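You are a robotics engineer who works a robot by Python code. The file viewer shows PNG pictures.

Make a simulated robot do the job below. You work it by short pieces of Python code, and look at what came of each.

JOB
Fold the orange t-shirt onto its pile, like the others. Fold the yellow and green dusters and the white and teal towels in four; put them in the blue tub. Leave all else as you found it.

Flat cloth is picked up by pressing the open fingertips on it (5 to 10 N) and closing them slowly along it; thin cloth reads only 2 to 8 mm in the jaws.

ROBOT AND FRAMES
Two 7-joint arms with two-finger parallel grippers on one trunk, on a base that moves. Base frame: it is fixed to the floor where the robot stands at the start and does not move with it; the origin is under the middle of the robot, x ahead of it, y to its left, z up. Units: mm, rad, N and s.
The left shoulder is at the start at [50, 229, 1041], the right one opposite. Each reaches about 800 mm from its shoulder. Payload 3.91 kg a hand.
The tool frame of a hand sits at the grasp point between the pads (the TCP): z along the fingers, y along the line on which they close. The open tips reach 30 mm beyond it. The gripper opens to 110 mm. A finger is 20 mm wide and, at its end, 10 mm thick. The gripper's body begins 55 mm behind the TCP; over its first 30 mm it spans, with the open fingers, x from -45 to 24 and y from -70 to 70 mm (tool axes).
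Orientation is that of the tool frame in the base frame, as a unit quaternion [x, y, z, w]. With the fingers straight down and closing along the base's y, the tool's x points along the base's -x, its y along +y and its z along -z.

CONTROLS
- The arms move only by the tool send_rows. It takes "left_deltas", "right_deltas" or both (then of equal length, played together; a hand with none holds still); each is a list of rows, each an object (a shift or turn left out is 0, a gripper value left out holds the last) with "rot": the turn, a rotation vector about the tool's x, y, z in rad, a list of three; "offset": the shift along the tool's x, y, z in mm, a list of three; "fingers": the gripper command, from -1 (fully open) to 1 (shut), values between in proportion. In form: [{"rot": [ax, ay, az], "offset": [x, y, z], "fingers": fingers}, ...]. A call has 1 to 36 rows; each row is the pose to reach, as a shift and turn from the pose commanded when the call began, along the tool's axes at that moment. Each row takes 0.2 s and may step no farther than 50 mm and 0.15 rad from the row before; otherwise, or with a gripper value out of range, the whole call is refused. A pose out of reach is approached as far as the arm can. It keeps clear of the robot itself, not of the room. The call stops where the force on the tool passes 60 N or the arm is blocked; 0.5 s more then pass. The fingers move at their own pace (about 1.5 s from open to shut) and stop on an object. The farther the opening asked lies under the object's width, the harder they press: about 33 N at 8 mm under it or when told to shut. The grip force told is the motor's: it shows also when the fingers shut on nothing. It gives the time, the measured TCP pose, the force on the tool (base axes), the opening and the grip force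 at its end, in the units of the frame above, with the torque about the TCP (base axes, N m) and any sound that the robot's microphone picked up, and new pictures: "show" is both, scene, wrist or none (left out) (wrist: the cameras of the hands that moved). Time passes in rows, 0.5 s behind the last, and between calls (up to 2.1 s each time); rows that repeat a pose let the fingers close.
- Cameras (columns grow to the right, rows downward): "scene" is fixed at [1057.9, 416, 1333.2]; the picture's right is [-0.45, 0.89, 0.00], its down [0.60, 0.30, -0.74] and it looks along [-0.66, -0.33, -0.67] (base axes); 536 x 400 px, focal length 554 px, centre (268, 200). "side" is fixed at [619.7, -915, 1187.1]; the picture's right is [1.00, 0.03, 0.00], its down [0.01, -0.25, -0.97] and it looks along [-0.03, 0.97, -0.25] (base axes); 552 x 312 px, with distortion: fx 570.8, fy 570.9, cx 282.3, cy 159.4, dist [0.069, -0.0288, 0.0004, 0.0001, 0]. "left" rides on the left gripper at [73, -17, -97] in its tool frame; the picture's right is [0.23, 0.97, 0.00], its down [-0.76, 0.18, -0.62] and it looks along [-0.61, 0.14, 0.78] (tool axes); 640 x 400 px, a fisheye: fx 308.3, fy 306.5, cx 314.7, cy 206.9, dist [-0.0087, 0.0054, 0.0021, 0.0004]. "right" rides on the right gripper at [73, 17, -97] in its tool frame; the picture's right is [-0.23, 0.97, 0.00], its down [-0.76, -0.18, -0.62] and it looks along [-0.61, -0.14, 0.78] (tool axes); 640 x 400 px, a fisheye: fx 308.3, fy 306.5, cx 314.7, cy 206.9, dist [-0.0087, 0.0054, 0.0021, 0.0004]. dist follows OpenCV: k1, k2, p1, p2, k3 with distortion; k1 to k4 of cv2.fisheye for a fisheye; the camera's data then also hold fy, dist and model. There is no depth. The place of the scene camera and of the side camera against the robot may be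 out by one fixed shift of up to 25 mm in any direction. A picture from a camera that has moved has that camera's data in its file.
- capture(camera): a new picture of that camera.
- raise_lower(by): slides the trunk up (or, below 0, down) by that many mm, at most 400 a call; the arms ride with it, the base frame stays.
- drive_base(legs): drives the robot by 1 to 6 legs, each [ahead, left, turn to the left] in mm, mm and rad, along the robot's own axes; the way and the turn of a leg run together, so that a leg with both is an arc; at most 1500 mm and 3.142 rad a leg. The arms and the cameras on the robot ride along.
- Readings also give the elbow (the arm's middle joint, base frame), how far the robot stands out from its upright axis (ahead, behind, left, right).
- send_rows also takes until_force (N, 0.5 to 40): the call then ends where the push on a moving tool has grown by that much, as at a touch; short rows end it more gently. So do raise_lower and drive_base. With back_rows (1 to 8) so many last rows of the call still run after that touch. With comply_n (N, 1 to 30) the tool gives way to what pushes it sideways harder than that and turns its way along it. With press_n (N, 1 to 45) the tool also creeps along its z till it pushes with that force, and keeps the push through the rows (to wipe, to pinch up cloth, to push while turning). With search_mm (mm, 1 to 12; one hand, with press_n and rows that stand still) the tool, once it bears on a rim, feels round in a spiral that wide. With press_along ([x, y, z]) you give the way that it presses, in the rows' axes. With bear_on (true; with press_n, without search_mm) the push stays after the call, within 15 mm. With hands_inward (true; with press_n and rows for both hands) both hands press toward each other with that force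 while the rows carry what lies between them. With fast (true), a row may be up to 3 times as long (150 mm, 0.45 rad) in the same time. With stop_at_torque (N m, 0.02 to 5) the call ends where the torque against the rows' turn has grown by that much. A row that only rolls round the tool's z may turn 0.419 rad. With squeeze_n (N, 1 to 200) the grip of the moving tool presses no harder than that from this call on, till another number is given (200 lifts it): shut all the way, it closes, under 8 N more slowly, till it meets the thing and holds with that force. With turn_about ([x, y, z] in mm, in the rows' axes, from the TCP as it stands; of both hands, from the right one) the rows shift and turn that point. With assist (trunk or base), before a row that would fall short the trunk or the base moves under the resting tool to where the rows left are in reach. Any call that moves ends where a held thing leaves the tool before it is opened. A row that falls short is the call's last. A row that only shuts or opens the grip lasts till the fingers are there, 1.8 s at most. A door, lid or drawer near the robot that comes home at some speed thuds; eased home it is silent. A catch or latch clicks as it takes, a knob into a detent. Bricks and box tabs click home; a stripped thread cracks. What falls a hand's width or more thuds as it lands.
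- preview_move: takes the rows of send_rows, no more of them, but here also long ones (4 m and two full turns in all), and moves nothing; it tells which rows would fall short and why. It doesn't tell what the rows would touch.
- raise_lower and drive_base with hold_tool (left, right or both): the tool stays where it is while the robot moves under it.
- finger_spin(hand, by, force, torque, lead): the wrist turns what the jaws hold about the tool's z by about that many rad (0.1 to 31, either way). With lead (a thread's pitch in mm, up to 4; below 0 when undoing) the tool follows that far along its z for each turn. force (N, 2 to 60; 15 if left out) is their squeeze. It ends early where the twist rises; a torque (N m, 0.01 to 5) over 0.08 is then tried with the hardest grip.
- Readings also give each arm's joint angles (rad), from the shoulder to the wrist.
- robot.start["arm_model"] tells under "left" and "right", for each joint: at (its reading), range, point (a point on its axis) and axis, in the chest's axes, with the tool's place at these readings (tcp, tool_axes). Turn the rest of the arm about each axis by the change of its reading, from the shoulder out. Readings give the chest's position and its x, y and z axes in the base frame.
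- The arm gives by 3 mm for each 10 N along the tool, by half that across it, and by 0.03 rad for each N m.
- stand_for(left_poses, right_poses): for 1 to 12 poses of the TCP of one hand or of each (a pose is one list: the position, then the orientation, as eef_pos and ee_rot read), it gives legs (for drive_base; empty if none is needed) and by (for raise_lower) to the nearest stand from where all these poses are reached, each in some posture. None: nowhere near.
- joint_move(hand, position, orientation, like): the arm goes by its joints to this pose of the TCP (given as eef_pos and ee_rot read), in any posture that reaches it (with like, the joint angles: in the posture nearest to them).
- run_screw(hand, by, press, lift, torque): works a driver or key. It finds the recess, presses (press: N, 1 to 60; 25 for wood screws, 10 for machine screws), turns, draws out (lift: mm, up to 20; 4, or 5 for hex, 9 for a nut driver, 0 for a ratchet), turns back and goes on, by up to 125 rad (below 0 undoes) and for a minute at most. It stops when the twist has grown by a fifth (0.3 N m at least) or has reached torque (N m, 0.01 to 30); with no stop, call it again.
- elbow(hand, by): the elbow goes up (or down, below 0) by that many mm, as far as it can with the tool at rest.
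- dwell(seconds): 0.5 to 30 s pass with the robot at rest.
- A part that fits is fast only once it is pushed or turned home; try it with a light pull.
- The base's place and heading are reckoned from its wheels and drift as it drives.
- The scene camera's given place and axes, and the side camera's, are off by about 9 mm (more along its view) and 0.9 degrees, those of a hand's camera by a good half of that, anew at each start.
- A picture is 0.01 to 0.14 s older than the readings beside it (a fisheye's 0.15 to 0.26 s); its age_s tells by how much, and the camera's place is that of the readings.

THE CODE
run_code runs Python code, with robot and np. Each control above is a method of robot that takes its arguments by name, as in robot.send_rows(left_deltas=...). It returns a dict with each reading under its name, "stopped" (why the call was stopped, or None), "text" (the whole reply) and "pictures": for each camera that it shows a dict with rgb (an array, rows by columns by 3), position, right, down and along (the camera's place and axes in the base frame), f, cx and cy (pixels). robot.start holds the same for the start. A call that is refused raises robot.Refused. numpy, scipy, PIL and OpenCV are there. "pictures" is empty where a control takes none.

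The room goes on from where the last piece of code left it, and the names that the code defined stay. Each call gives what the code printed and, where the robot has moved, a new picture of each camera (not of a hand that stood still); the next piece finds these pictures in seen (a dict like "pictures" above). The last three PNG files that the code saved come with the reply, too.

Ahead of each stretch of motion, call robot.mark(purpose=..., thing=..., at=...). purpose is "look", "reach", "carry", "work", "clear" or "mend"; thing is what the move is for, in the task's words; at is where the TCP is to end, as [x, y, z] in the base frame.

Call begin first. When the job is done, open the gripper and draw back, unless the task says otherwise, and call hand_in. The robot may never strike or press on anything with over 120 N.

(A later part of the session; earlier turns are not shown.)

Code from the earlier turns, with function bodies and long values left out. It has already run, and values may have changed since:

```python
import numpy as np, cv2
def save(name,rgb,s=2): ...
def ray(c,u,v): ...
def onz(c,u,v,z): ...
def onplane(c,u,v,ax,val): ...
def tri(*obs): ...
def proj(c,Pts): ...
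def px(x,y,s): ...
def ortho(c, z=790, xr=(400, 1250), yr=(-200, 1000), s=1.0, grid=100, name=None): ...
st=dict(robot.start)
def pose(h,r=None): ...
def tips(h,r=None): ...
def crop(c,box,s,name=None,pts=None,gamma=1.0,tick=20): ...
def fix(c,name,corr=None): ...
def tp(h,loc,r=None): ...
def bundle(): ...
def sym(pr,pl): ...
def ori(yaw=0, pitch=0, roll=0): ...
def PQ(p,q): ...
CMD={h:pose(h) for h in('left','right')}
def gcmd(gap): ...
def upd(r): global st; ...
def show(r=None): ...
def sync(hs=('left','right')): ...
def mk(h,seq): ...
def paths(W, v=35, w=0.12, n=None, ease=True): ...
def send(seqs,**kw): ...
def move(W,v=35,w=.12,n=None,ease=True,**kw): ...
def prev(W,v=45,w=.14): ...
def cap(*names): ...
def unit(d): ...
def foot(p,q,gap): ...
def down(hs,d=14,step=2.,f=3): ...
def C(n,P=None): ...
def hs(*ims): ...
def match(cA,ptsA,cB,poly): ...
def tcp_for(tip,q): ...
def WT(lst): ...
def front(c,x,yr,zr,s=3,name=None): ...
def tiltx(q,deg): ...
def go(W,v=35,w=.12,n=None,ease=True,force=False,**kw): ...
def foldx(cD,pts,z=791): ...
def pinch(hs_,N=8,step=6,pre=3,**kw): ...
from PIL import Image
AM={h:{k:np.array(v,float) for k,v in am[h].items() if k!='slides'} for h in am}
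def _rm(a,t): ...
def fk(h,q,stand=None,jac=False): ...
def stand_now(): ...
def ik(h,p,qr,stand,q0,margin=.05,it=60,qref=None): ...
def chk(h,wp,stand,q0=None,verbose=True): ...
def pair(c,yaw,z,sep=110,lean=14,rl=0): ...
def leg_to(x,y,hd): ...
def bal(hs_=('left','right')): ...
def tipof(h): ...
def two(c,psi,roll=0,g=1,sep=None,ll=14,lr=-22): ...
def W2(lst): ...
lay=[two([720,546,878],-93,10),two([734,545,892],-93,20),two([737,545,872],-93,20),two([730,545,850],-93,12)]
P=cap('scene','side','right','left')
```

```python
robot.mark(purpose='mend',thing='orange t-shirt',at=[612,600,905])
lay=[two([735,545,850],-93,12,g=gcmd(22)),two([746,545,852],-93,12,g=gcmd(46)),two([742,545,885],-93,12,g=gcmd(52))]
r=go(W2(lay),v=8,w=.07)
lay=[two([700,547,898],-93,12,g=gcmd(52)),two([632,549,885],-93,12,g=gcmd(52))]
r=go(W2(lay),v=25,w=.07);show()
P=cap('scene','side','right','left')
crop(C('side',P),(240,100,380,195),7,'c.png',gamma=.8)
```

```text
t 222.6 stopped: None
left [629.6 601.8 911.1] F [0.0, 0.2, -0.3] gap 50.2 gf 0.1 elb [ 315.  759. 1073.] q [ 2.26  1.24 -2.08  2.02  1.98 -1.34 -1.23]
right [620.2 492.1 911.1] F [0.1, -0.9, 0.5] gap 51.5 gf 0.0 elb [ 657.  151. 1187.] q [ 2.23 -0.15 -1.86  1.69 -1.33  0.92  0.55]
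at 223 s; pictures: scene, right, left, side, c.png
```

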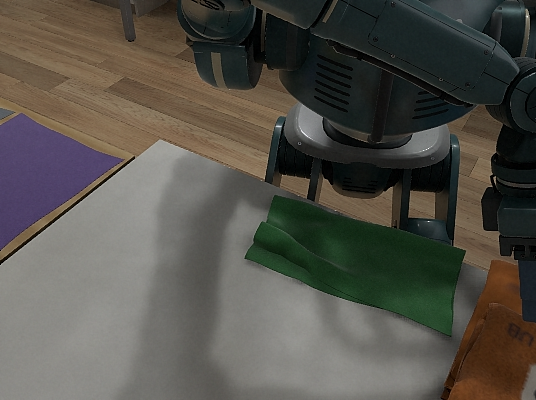

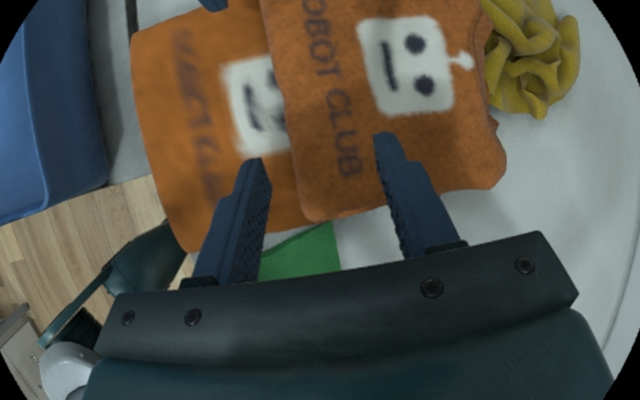

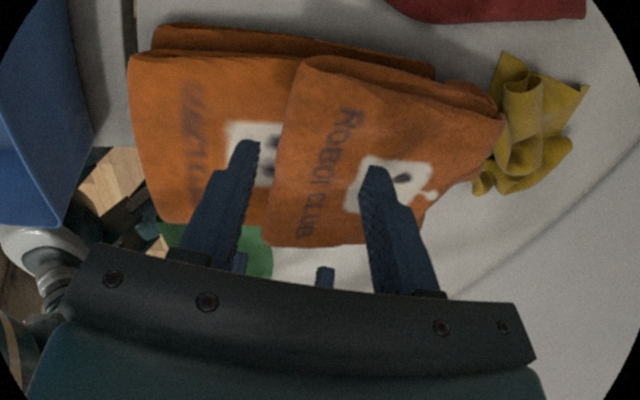

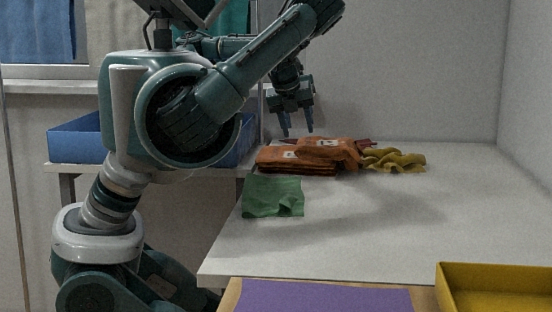

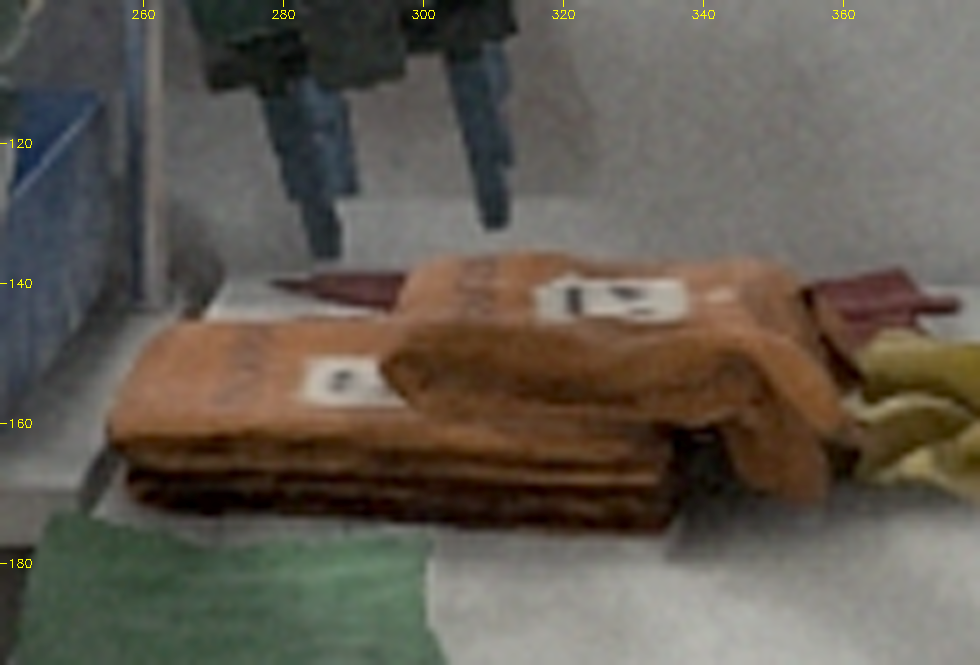

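```python
L_=C('left',P);R_=C('right',P);S_=C('scene',P);D_=C('side',P)
print('eye',tri((R_,414,43),(L_,408,176),(D_,327,141)))
print('my fold far corner',tri((R_,312,222),(L_,272,246),(S_,490,303)))
print('pile near-right corner',tri((R_,186,252),(L_,162,222),(S_,492,261)))
print('pile near-left corner',tri((R_,130,36),(L_,130,56)))
a=hs(ortho(L_,z=845,xr=(480,820),yr=(400,680),s=2,grid=20),ortho(R_,z=845,xr=(480,820),yr=(400,680),s=2,grid=20))
b=hs(ortho(L_,z=825,xr=(480,820),yr=(400,680),s=2,grid=20),ortho(R_,z=825,xr=(480,820),yr=(400,680),s=2,grid=20))
Image.fromarray(a).save('a.png');Image.fromarray(b).save('b.png')
```

```text
eye (array([710.5, 557.8, 849.9]), [2.4, 5.1, 2.7])
my fold far corner (array([621.8, 459.5, 846.9]), [6.2, 5.0, 2.5])
pile near-right corner (array([519.7, 452.8, 813.6]), [4.4, 3.2, 4.4])
pile near-left corner (array([530.7, 624.8, 821.2]), [3.9, 3.9])
at 223 s; pictures: a.png, b.png
```

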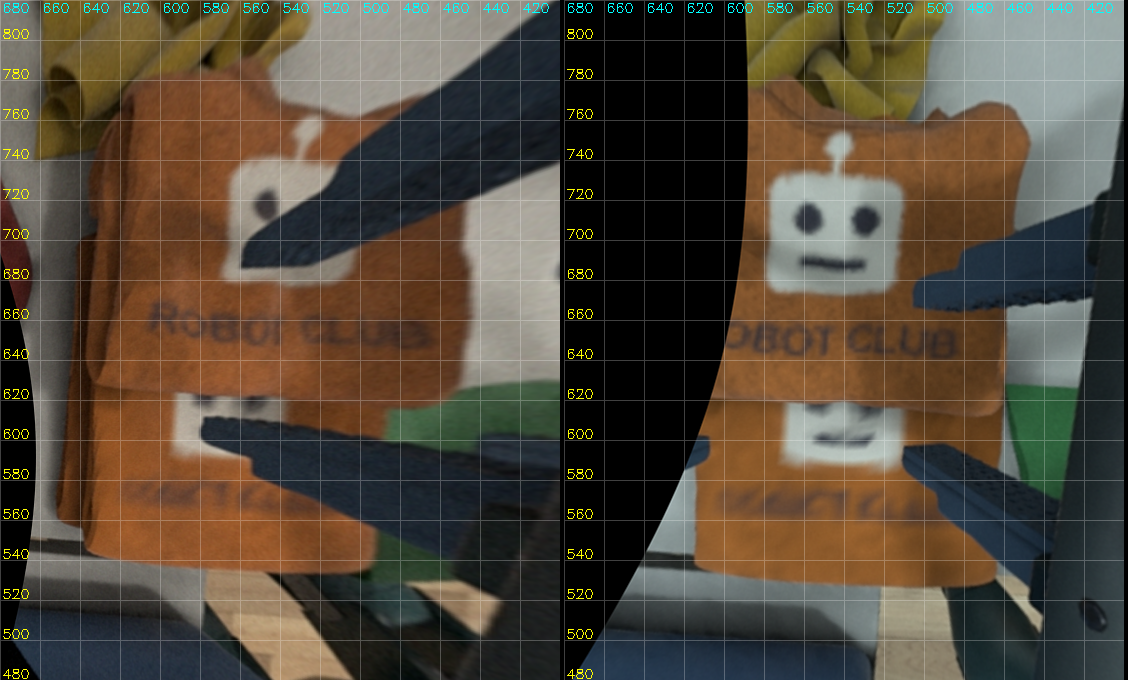

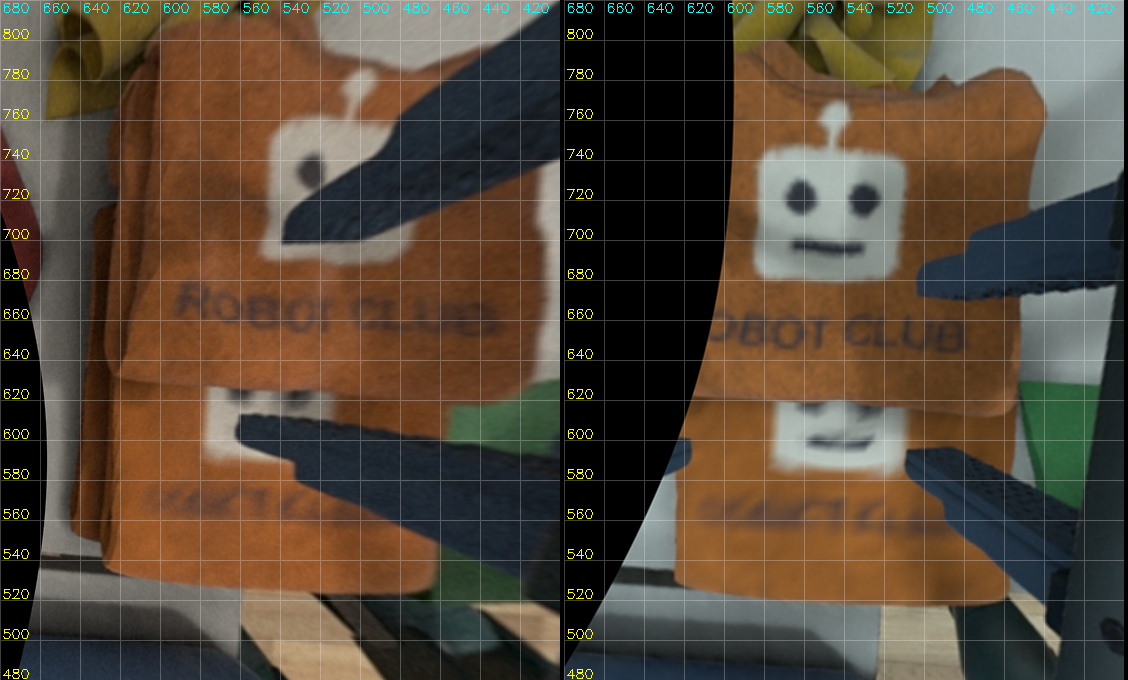

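```python
A=[two([628,546,866],-94,22,g=gcmd(34)),two([626,546,838],-94,24,g=gcmd(30))]
B=[two([628,546,838],-94,24),two([620,546,846],-94,22),two([570,546,850],-94,12),two([534,546,846],-94,4),two([534,546,838],-94,4)]
W=W2(A+B);chk('left',W['left'],stand_now());chk('right',W['right'],stand_now());prev(W)
```

```text
l [621. 598. 893.] err 0 0.00 q [ 2.26  1.4  -2.1   2.18  1.84 -1.19 -1.25] elb [ 277.  763. 1043.] wr [ 555.  649. 1064.]
l [618. 598. 865.] err 0 0.00 q [ 2.21  1.44 -2.14  2.22  1.75 -1.1  -1.26] elb [ 268.  763. 1030.] wr [ 546.  649. 1033.]
l [620. 598. 865.] err 0 0.00 q [ 2.2   1.44 -2.14  2.21  1.75 -1.09 -1.26] elb [ 270.  763. 1032.] wr [ 548.  649. 1033.]
l [613. 598. 873.] err 0 0.00 q [ 2.23  1.44 -2.13  2.21  1.79 -1.16 -1.25] elb [ 269.  763. 1033.] wr [ 547.  649. 1044.]
l [568. 598. 878.] err 0 0.00 q [ 2.28  1.48 -2.11  2.25  1.87 -1.38 -1.21] elb [ 256.  761. 1027.] wr [ 532.  646. 1059.]
l [536. 598. 875.] err 0 0.00 q [ 2.29  1.51 -2.11  2.27  1.92 -1.52 -1.18] elb [ 251.  760. 1023.] wr [ 526.  644. 1059.]
l [536. 598. 867.] err 0 0.00 q [ 2.28  1.51 -2.12  2.28  1.9  -1.5  -1.18] elb [ 250.  760. 1021.] wr [ 526.  644. 1051.]
r [614. 491. 894.] err 0 0.00 q [ 2.33 -0.26 -1.93  1.75 -1.46  0.9   0.74] elb [ 623.  175. 1204.] wr [ 543.  425. 1057.]
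r [611. 491. 865.] err 0 0.00 q [ 2.33 -0.32 -1.98  1.76 -1.54  0.87  0.84] elb [ 614.  192. 1198.] wr [ 534.  425. 1026.]
r [613. 491. 865.] err 0 0.00 q [ 2.32 -0.32 -1.99  1.76 -1.54  0.86  0.84] elb [ 615.  191. 1197.] wr [ 536.  425. 1026.]
r [606. 491. 874.] err 0 0.00 q [ 2.32 -0.3  -1.95  1.76 -1.5   0.87  0.81] elb [ 618.  186. 1199.] wr [ 535.  425. 1037.]
r [560. 491. 879.] err 0 0.00 q [ 2.28 -0.27 -1.86  1.78 -1.39  0.86  0.81] elb [ 628.  181. 1194.] wr [ 519.  423. 1052.]
r [528. 491. 876.] err 0 0.00 q [ 2.23 -0.26 -1.82  1.8  -1.34  0.83  0.82] elb [ 638.  182. 1183.] wr [ 511.  421. 1052.]
r [528. 491. 868.] err 0 0.00 q [ 2.23 -0.27 -1.83  1.8  -1.36  0.82  0.84] elb [ 637.  185. 1181.] wr [ 511.  421. 1044.]
6 rows: every row is in reach
at 223 s; pictures: scene, side
```

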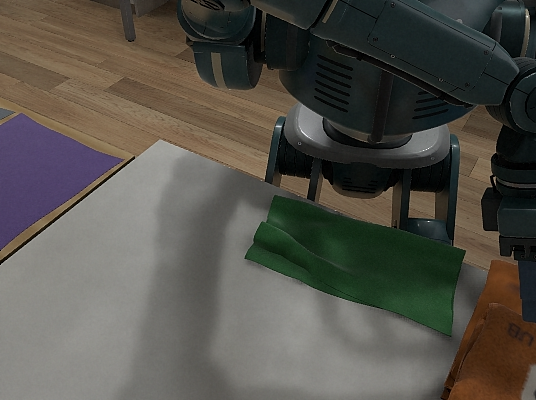

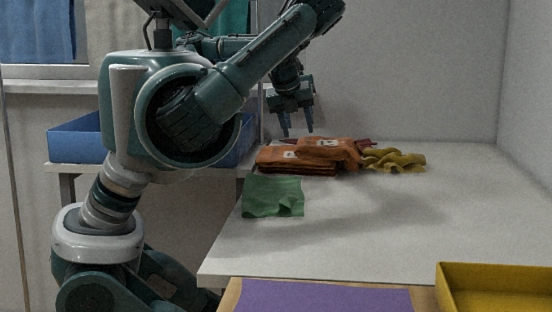

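```python
robot.mark(purpose='mend',thing='orange t-shirt',at=[628,598,864])
A=[two([626,546,864],-94,12,g=gcmd(33)),two([629,546,845],-94,12,g=gcmd(31))]
r=go(W2(A),v=12,w=.07)
seqs={h:[(CMD[h][0]+[.2*d,0,-d],CMD[h][1],None) for d in (3,6,8,10)] for h in('left','right')}
r=send(seqs,until_force=3);show()
P=cap('scene','side','right','left')
a=crop(C('left',P),(200,40,440,260),3);b=crop(C('right',P),(200,40,440,260),3);Image.fromarray(hs(a,b)).save('a.png')
crop(C('side',P),(240,100,380,195),7,'c.png',gamma=.8)
```

```text
t 225.7 stopped: None
left [629.2 599.2 860.9] F [-0.3, 0.2, 1.3] gap 32.6 gf 0.1 elb [ 318.  762. 1059.] q [ 2.15  1.26 -2.12  2.06  1.89 -1.23 -1.25]
right [618.6 489.4 862. ] F [-0.3, -0.7, 1.8] gap 29.8 gf 0.0 elb [ 659.  166. 1173.] q [ 2.18 -0.2  -1.95  1.73 -1.44  0.83  0.68]
at 226 s; pictures: scene, right, left, side, a.png, c.png
```

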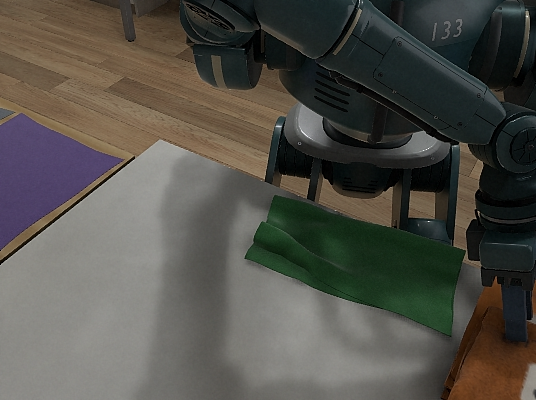

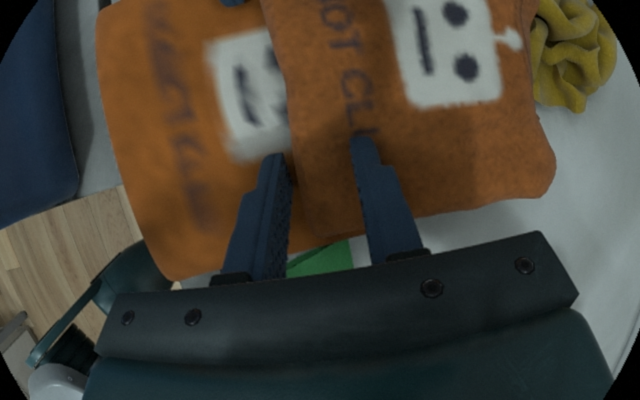

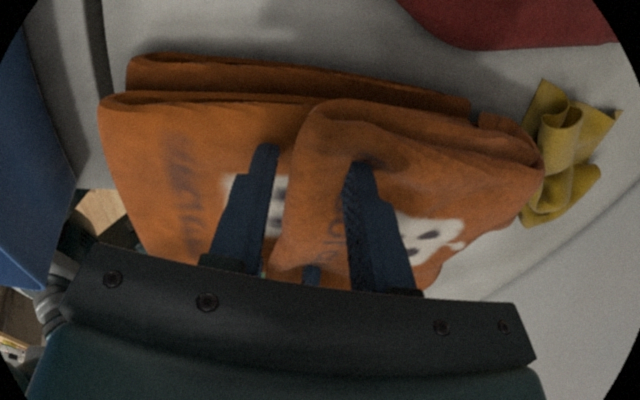

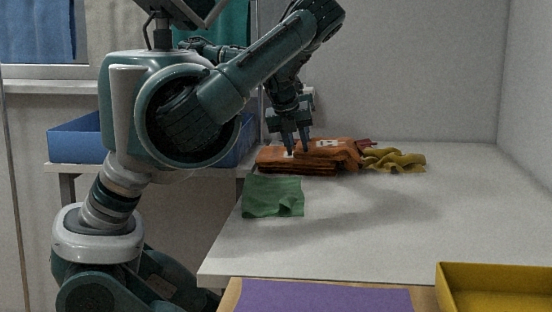

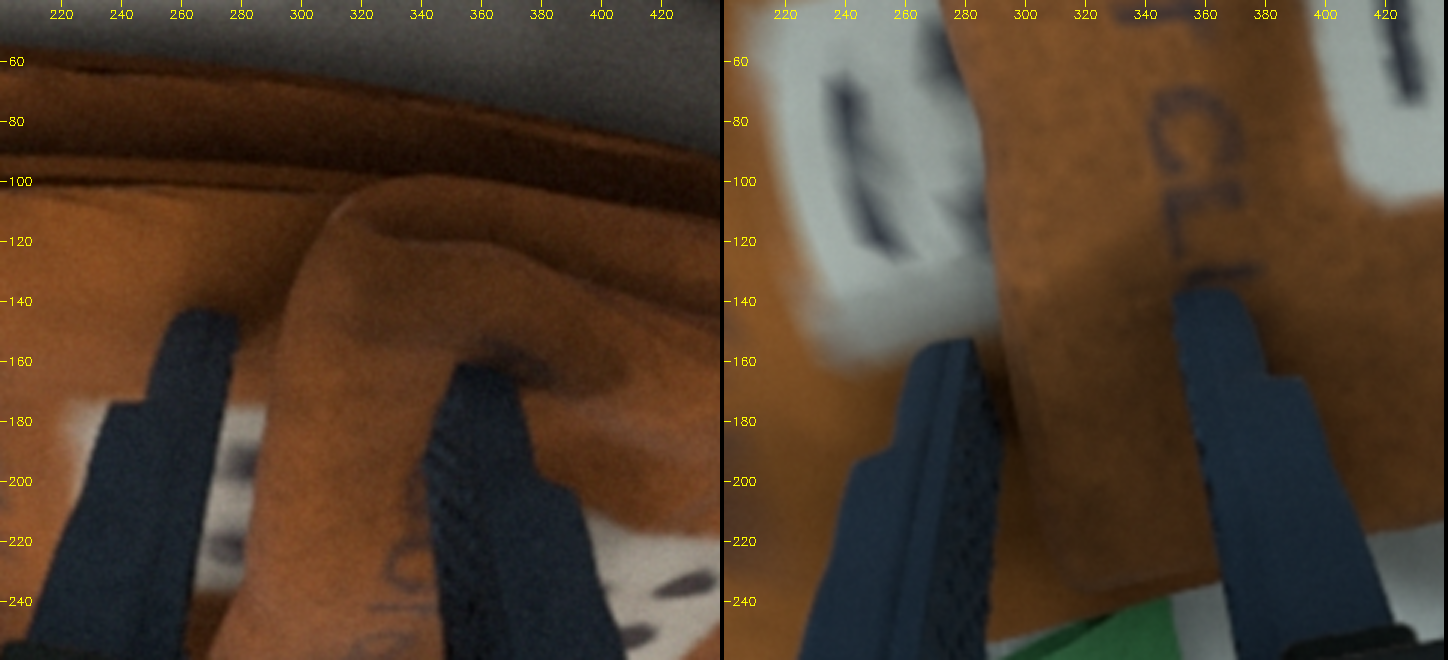

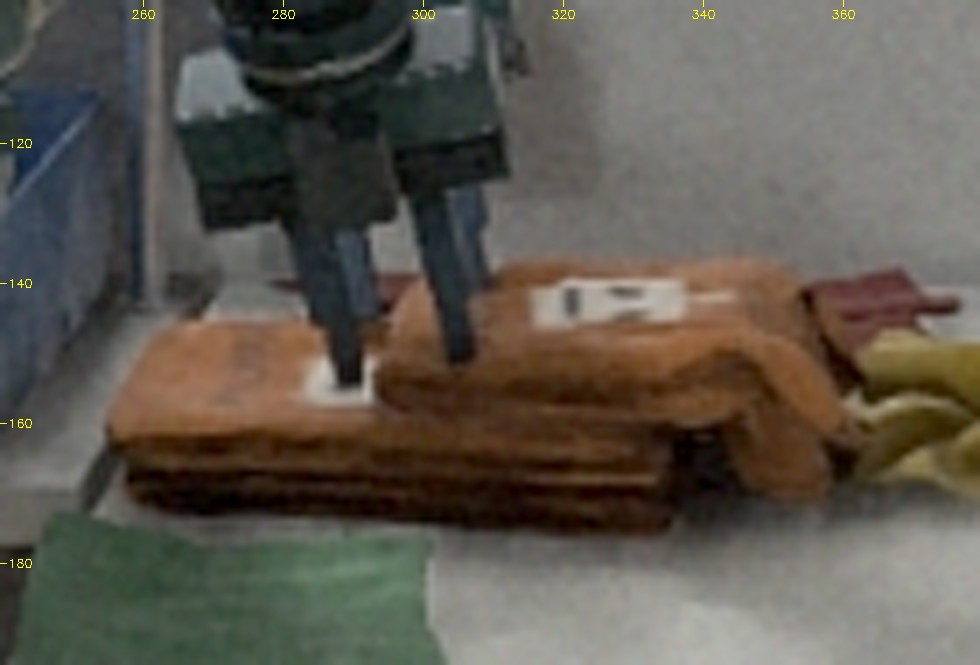

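```python
robot.mark(purpose='mend',thing='orange t-shirt',at=[545,598,875])
seqs={h:[(CMD[h][0]+[dx,0,0],CMD[h][1],g) for dx,g in ((2,gcmd(24)),(5,gcmd(17)),(7,gcmd(10)),(7,1.))] for h in('left','right')}
r=send(seqs);show()
if min(st['left_finger_gap'],st['right_finger_gap'])>3:
    B=[two([632,546,844],-94,14),two([590,545,848],-94,12),two([548,545,846],-94,8)]
    r=go(W2(B),v=12,w=.07);show()
P=cap('scene','side','right','left')
crop(C('side',P),(240,100,380,195),7,'c.png',gamma=.8)
```

```text
t 231.8 stopped: None
left [635.9 598.9 862.8] F [-0.5, -0.6, 3.8] gap 9.0 gf 5.0 elb [ 323.  761. 1061.] q [ 2.14  1.24 -2.11  2.04  1.9  -1.22 -1.25]
right [625.3 489.8 863.7] F [-0.7, 0.0, 5.3] gap 7.0 gf 21.0 elb [ 661.  164. 1171.] q [ 2.18 -0.19 -1.96  1.72 -1.43  0.83  0.66]
t 234.1 stopped: None
left [548.  597.4 875.2] F [0.5, -0.1, 0.1] gap 5.1 gf 28.8 elb [ 251.  761. 1021.] q [ 2.22  1.51 -2.04  2.27  1.89 -1.47 -1.2 ]
right [540.1 490.4 874.7] F [0.2, -1.1, 0.4] gap 6.7 gf 20.1 elb [ 635.  184. 1185.] q [ 2.24 -0.27 -1.83  1.8  -1.39  0.87  0.84]
at 234 s; pictures: scene, right, left, side, c.png
```

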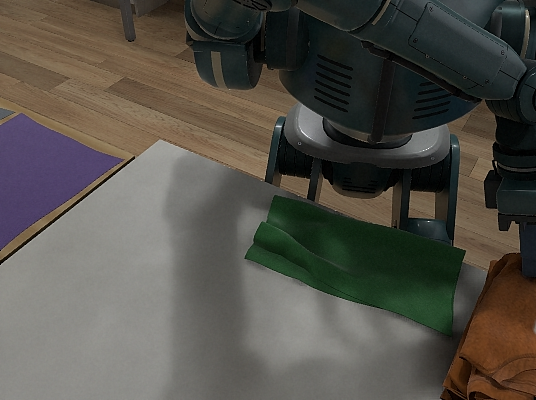

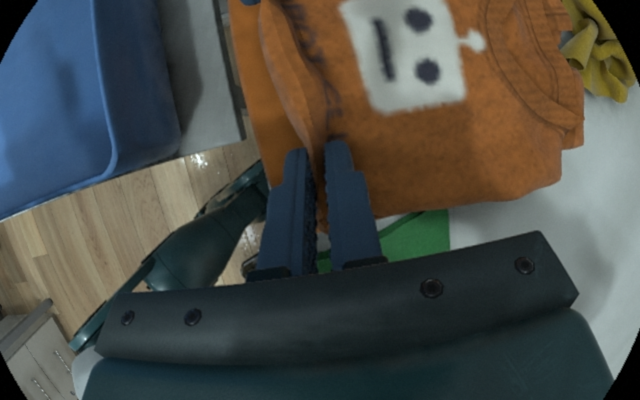

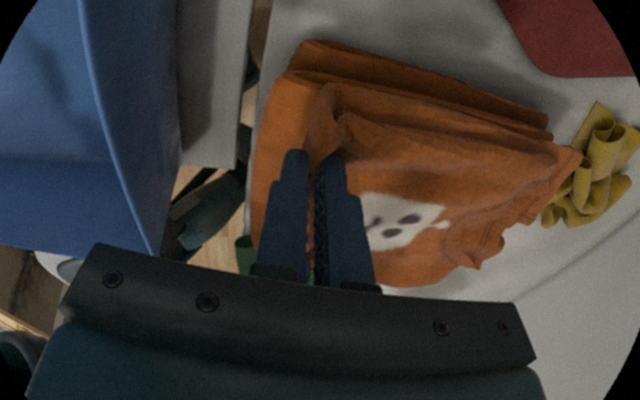

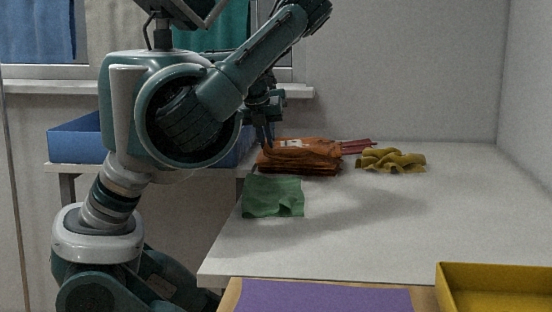

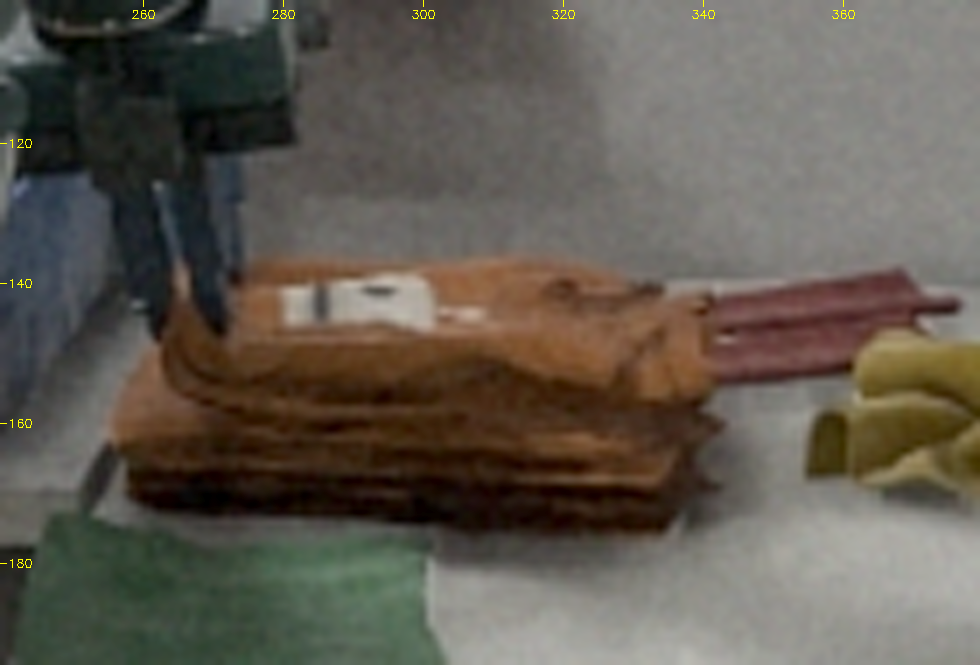

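```python
robot.mark(purpose='mend',thing='orange t-shirt',at=[538,598,870])
r=go(W2([two([539,545,842],-94,7)]),v=6,w=.07)
robot.mark(purpose='clear',thing='orange t-shirt',at=[560,590,930])
B=[two([535,545,843],-94,6,g=gcmd(22)),two([531,545,848],-94,5,g=gcmd(38)),two([536,545,880],-94,3,g=gcmd(40))]
r=go(W2(B),v=9,w=.07);show()
P=cap('scene','side','right','left')
crop(C('side',P),(240,100,380,195),7,'c.png',gamma=.8)
L_=C('left',P);R_=C('right',P)
a=hs(ortho(L_,z=845,xr=(480,820),yr=(400,680),s=2,grid=20),ortho(R_,z=845,xr=(480,820),yr=(400,680),s=2,grid=20));Image.fromarray(a).save('a.png')
```

```text
t 236.8 stopped: None
left [538.  596.9 909.2] F [-0.2, -0.1, -0.3] gap 38.4 gf 0.0 elb [ 262.  762. 1035.] q [ 2.25  1.46 -1.96  2.22  2.01 -1.61 -1.15]
right [530.4 489.2 909. ] F [-0.2, -0.9, 0.4] gap 38.7 gf 0.0 elb [ 644.  168. 1189.] q [ 2.24 -0.21 -1.74  1.78 -1.28  0.91  0.76]
at 237 s; pictures: scene, right, left, side, c.png, a.png
```

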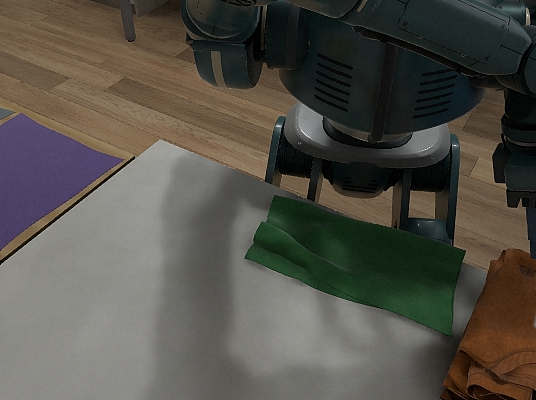

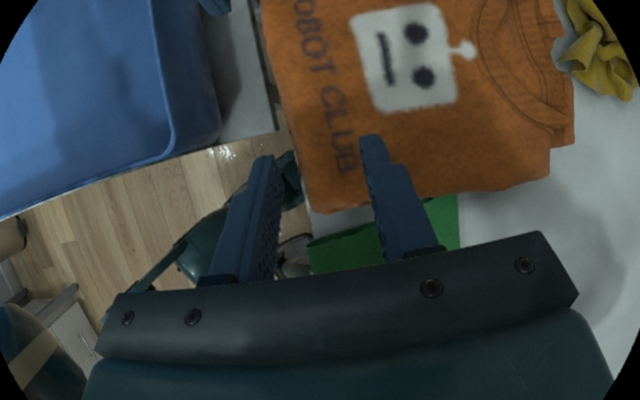

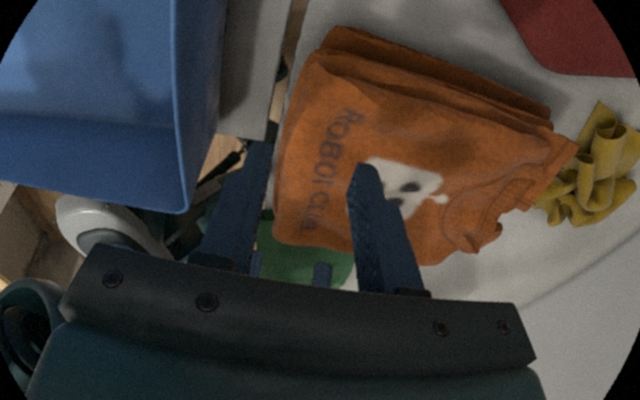

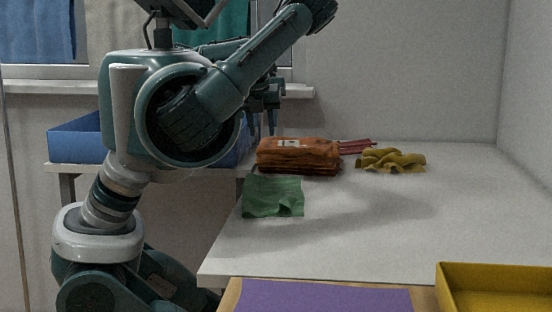

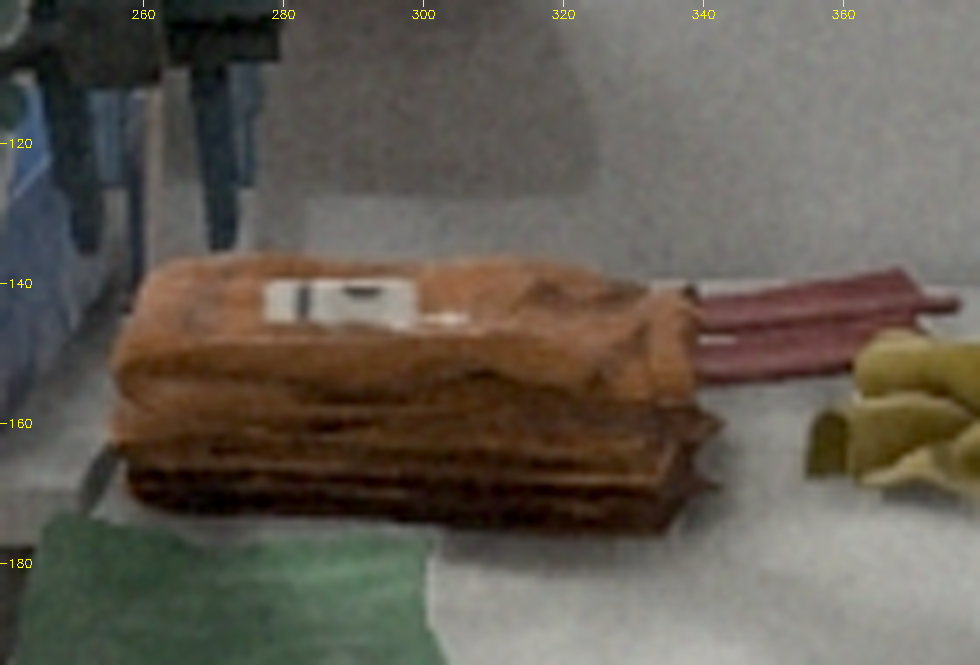

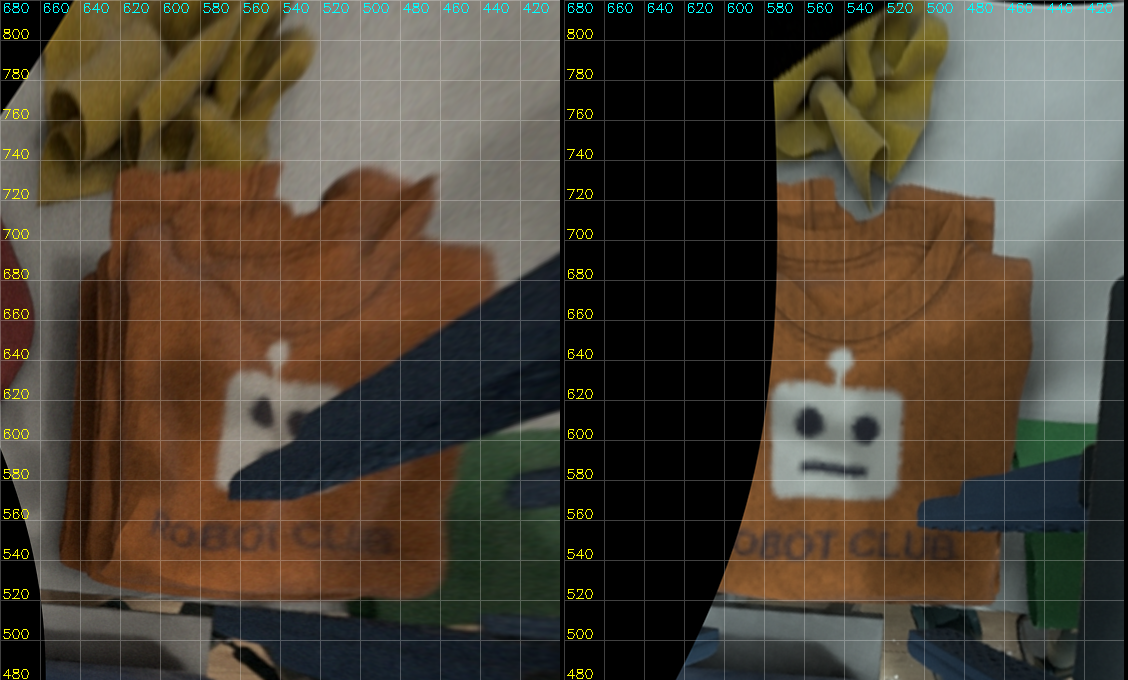

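```python
ortho(C('scene'),z=790,xr=(460,700),yr=(110,470),s=3,grid=20,name='a.png')
QL0=np.array([2.0,.5,-1.8,1.8,1.8,-1.3,1.0]);QR0=np.array([1.9,.5,-1.9,1.7,-1.2,1.4,-1.9])
def marg(h,q):
    lo,hi=AM[h]['range'].T;return np.minimum(q-lo,hi-q)
def test(W,sd,q0=None):
    out=[]
    for h in W:
        q=(QL0 if h=='left' else QR0).copy() if q0 is None else np.array(q0[h]);worst=0;mm=9
        for p,qr,*_ in W[h]:
            q,ep,er,pts=ik(h,np.array(p,float),qr,sd,q,margin=.1);worst=max(worst,ep+200*er);mm=min(mm,marg(h,q).min())
        out.append((h[0],round(worst),round(mm,2)))
    return out
WA=W2([two([572,291,830],0),two([572,291,786],0),two([572,291,900],0),two([572,291,1020],0)])
for sd in [(215,230,17,1007),(200,230,17,1100),(215,200,20,1100),(230,200,17,1100),(230,170,25,1100),(200,170,30,1100),(200,140,35,1100)]:
    print(sd,test(WA,sd))
WB=W2([two([388,640,1030],0),two([388,730,960],0),two([388,660,850],0),two([388,590,800],0)])
for sd in [(270,230,80,1100),(260,230,70,1100),(250,220,60,1100),(230,220,50,1100),(230,240,45,1100)]:
    print(sd,test(WB,sd))
```

```text
(215, 230, 17, 1007) [('l', 0, np.float64(0.37)), ('r', 0, np.float64(0.15))]
(200, 230, 17, 1100) [('l', 0, np.float64(0.42)), ('r', 0, np.float64(0.32))]
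(215, 200, 20, 1100) [('l', 0, np.float64(0.36)), ('r', 0, np.float64(0.36))]
(230, 200, 17, 1100) [('l', 0, np.float64(0.27)), ('r', 0, np.float64(0.36))]
(230, 170, 25, 1100) [('l', 0, np.float64(0.32)), ('r', 0, np.float64(0.4))]
(200, 170, 30, 1100) [('l', 1, np.float64(0.44)), ('r', 0, np.float64(0.37))]
(200, 140, 35, 1100) [('l', 0, np.float64(0.45)), ('r', 0, np.float64(0.38))]
(270, 230, 80, 1100) [('l', 0, np.float64(0.54)), ('r', 0, np.float64(0.37))]
(260, 230, 70, 1100) [('l', 0, np.float64(0.42)), ('r', 0, np.float64(0.44))]
(250, 220, 60, 1100) [('l', 0, np.float64(0.32)), ('r', 0, np.float64(0.29))]
(230, 220, 50, 1100) [('l', 0, np.float64(0.22)), ('r', 33, np.float64(0.1))]
(230, 240, 45, 1100) [('l', 0, np.float64(0.11)), ('r', 49, np.float64(0.1))]
at 237 s; pictures: a.png
```

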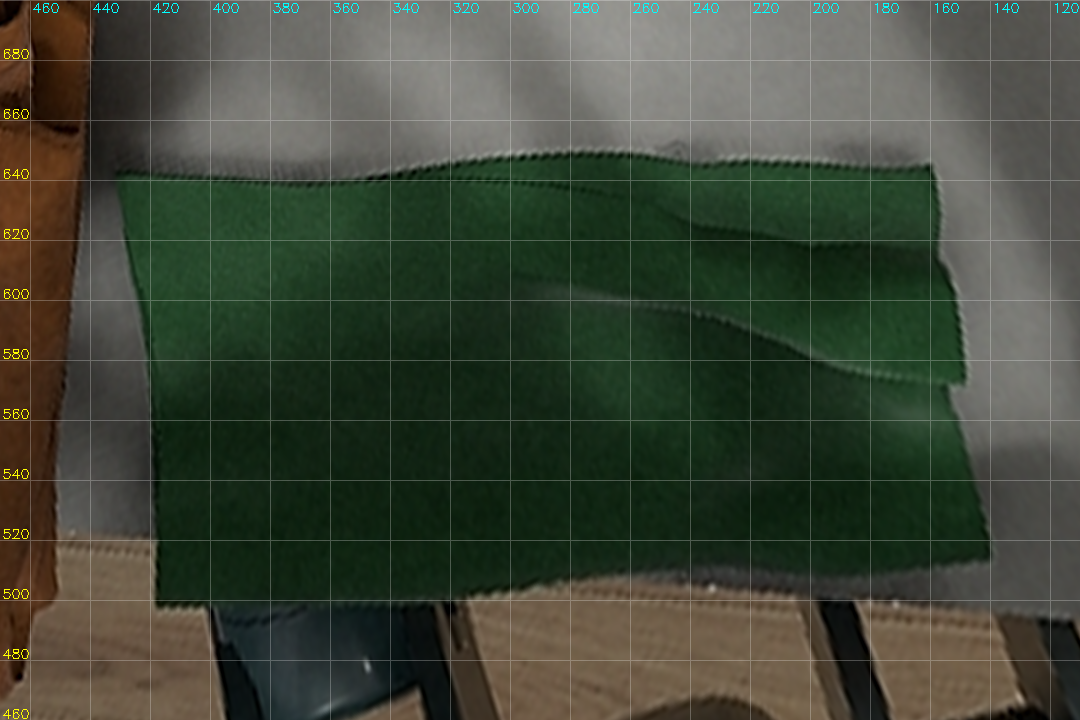

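```python
robot.mark(purpose='reach',thing='green duster',at=[521,282,880])
SEP=89
lst=[two([570,505,905],-78,0,g=gcmd(38)),two([660,390,900],-35,0,g=gcmd(36)),two([694,294,850],4,0,g=gcmd(36))]
r=go(W2(lst),v=35,w=.13)
if r:
    r=robot.drive_base(legs=[leg_to(207,216,19)]);upd(r);sync();show();print(stand_now(),tipof('left'),tipof('right'))
    P=cap('scene','side','right','left')
    a=hs(ortho(C('left',P),z=788,xr=(460,700),yr=(110,470),s=1.6,grid=20),ortho(C('right',P),z=788,xr=(460,700),yr=(110,470),s=1.6,grid=20),ortho(C('scene',P),z=788,xr=(460,700),yr=(110,470),s=1.6,grid=20));Image.fromarray(a).save('a.png')
```

```text
t 241.7 stopped: None
left [519.6 297.2 879.4] F [0.2, -0.1, -0.2] gap 35.2 gf 0.0 elb [ 378.  520. 1236.] q [ 2.43  0.06 -2.06  2.1   1.98 -0.88  1.53]
right [627.2 308.6 879.1] F [-0.1, -1.1, 0.5] gap 35.8 gf 0.3 elb [ 639.   22. 1042.] q [ 1.69  0.38 -1.59  1.48 -1.08  1.69 -1.78]
(208.2, 217.1, np.float64(19.092659028358668), 1006.9) [526.72418006 297.87936537 850.26609327] [616.00044645 307.39303568 851.29508609]
at 242 s; pictures: scene, right, left, side, a.png
```

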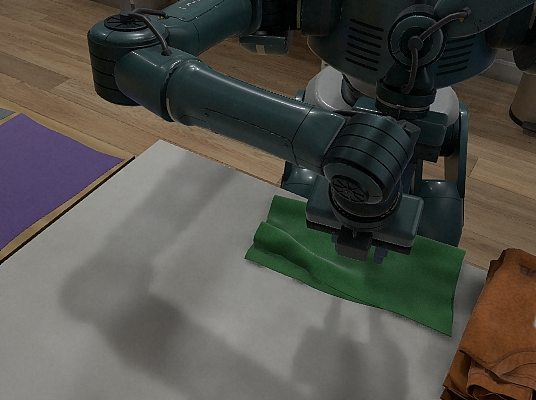

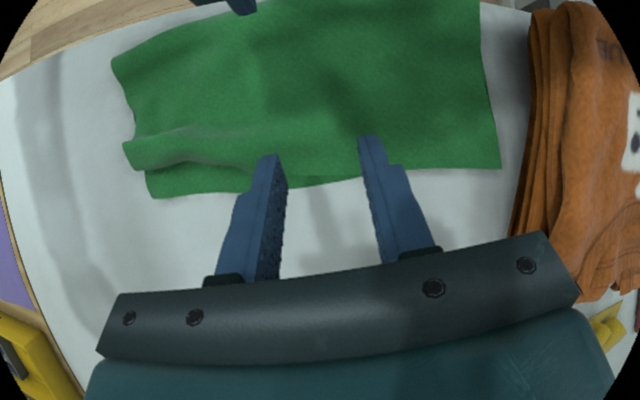

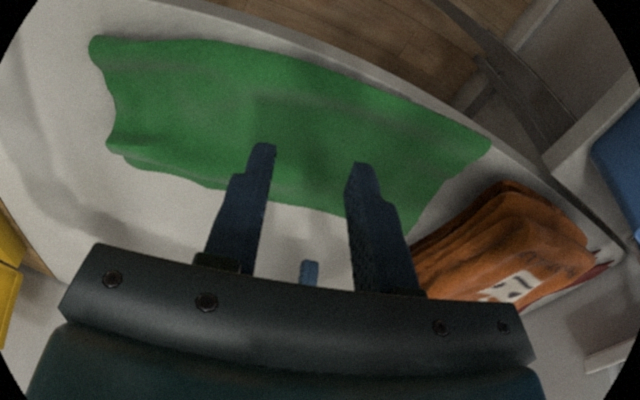

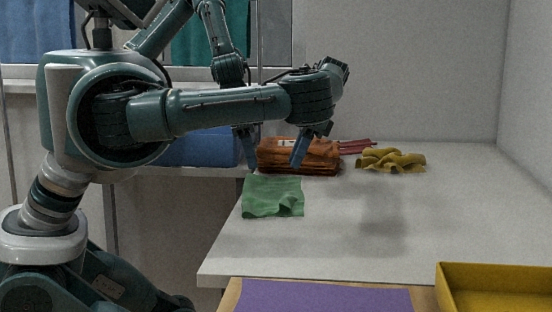

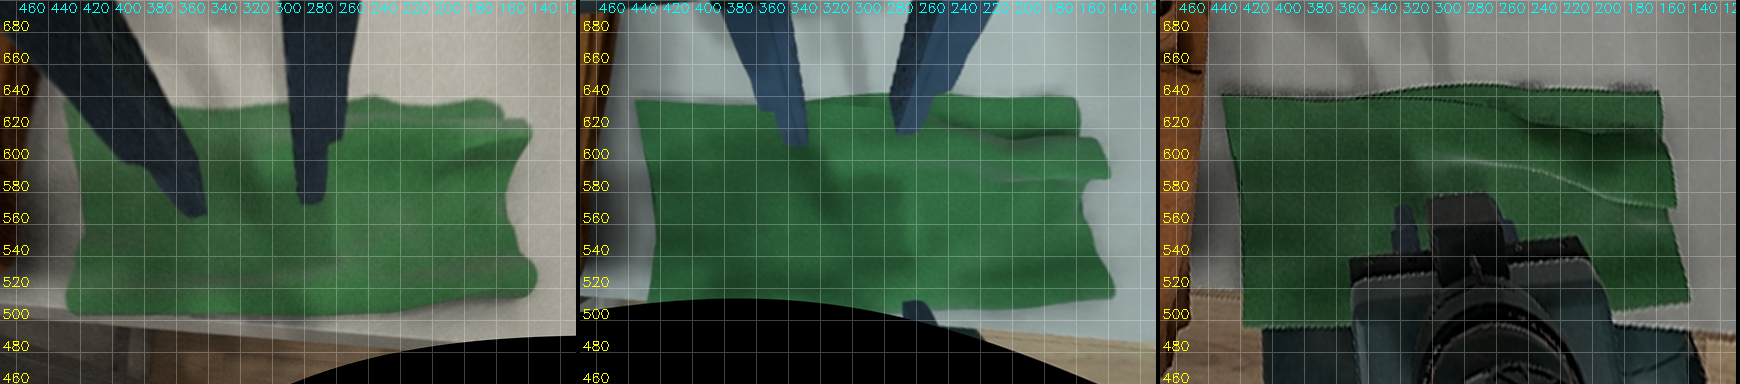

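```python
r=go(W2([two([574,294,820],6,0,g=gcmd(36)),two([574,293,795],6,0,g=gcmd(36))]),v=20)
T0={h:np.array(st[h+'_wrist_torque']) for h in('left','right')};F0={h:np.array(st[h+'_contact_force']) for h in('left','right')}
r=down(['left','right'],d=12);show()
robot.mark(purpose='work',thing='green duster',at=[521,288,815])
r=pinch(['left','right'],N=8);show()
P=cap('scene','side','right','left')
crop(C('side',P),(220,130,340,230),7,'c.png',gamma=.8)
```

```text
t 245.0 stopped: stopped in row 6 (left hand): the force on the tool changed by as much as was asked; the commanded pose now lies on the row's line, as far along as the tool got
left [522.2 287.6 815.2] F [0.4, 0.3, 1.0] gap 35.2 gf 0.0 elb [ 408.  480. 1216.] q [ 2.35 -0.1  -2.17  2.09  1.81 -0.72  1.7 ]
right [628.6 298.9 816.6] F [0.1, -1.1, 1.9] gap 35.8 gf 0.1 elb [ 640.   12. 1010.] q [ 1.59  0.41 -1.64  1.52 -1.18  1.6  -1.82]
t 252.9 stopped: None
left [524.1 287.6 814.8] F [0.5, 0.0, 8.5] gap 2.9 gf 33.1 elb [ 408.  480. 1215.] q [ 2.35 -0.1  -2.18  2.09  1.8  -0.72  1.71]
right [627.7 299.1 816.3] F [-0.6, -1.6, 8.6] gap 6.1 gf 4.7 elb [ 640.   11. 1009.] q [ 1.58  0.42 -1.64  1.52 -1.18  1.6  -1.81]
at 253 s; pictures: scene, right, left, side, c.png
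```

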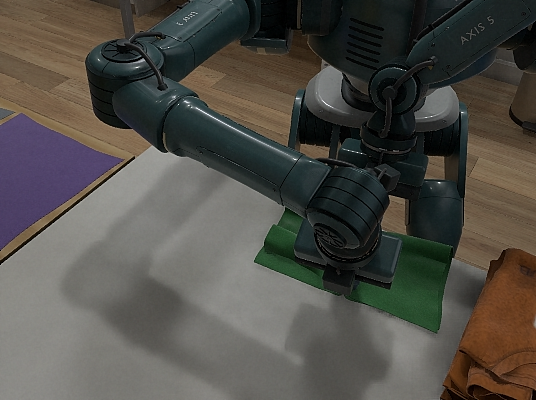

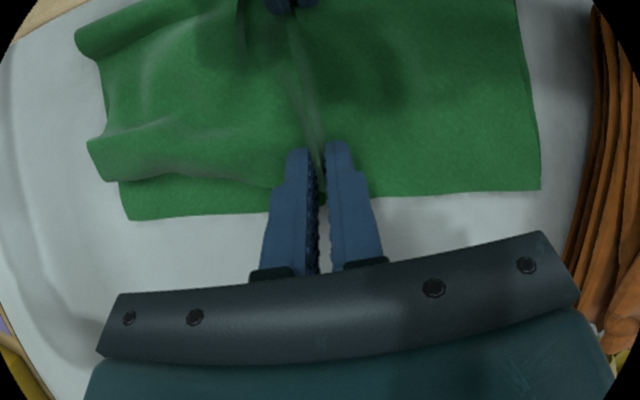

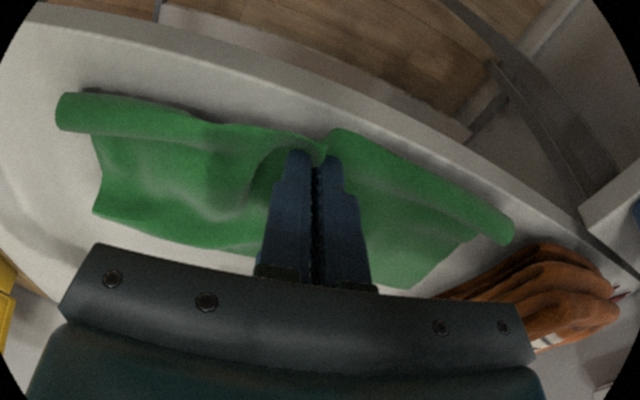

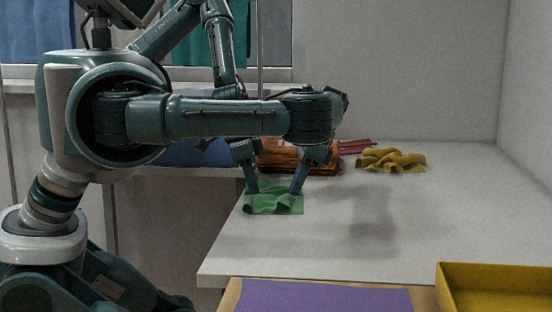

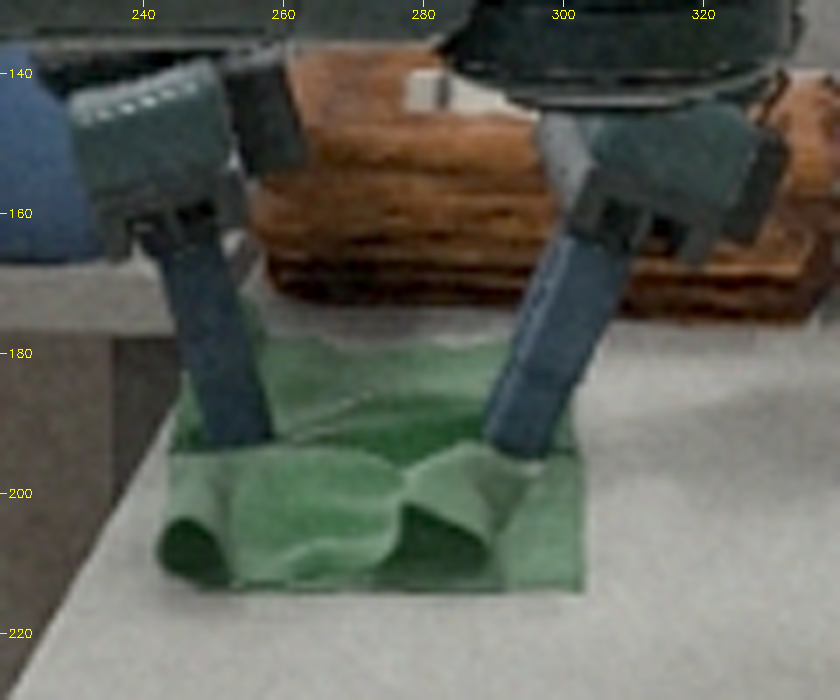

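```python
robot.mark(purpose='carry',thing='green duster',at=[530,290,1060])
c0=(tipof('left')+tipof('right'))/2;SEP=np.linalg.norm((tipof('left')-tipof('right'))[:2]);print(c0,SEP)
r=go(W2([two([c0[0]+2,c0[1],830],6),two([c0[0]+10,c0[1],935],6,sep=SEP+2)]),v=25)
r=robot.raise_lower(by=100);upd(r);sync();show()
P=cap('scene','side','right','left')
crop(C('side',P),(220,60,340,180),7,'c.png',gamma=.8)
```

```text
[574.05558434 293.19805096 787.11209557] 85.53384006110653
t 256.8 stopped: None
left [ 532.4  288.8 1062.2] F [0.8, -0.2, -0.8] gap 1.9 gf 32.9 elb [ 355.  535. 1349.] q [ 2.49  0.13 -1.92  1.95  2.17 -1.1   1.34]
right [ 639.2  298.6 1061.3] F [-0.7, -1.3, 0.4] gap 2.9 gf 32.8 elb [ 631.   20. 1184.] q [ 1.83  0.38 -1.54  1.39 -0.97  1.84 -1.8 ]
at 257 s; pictures: scene, right, left, side, c.png
```

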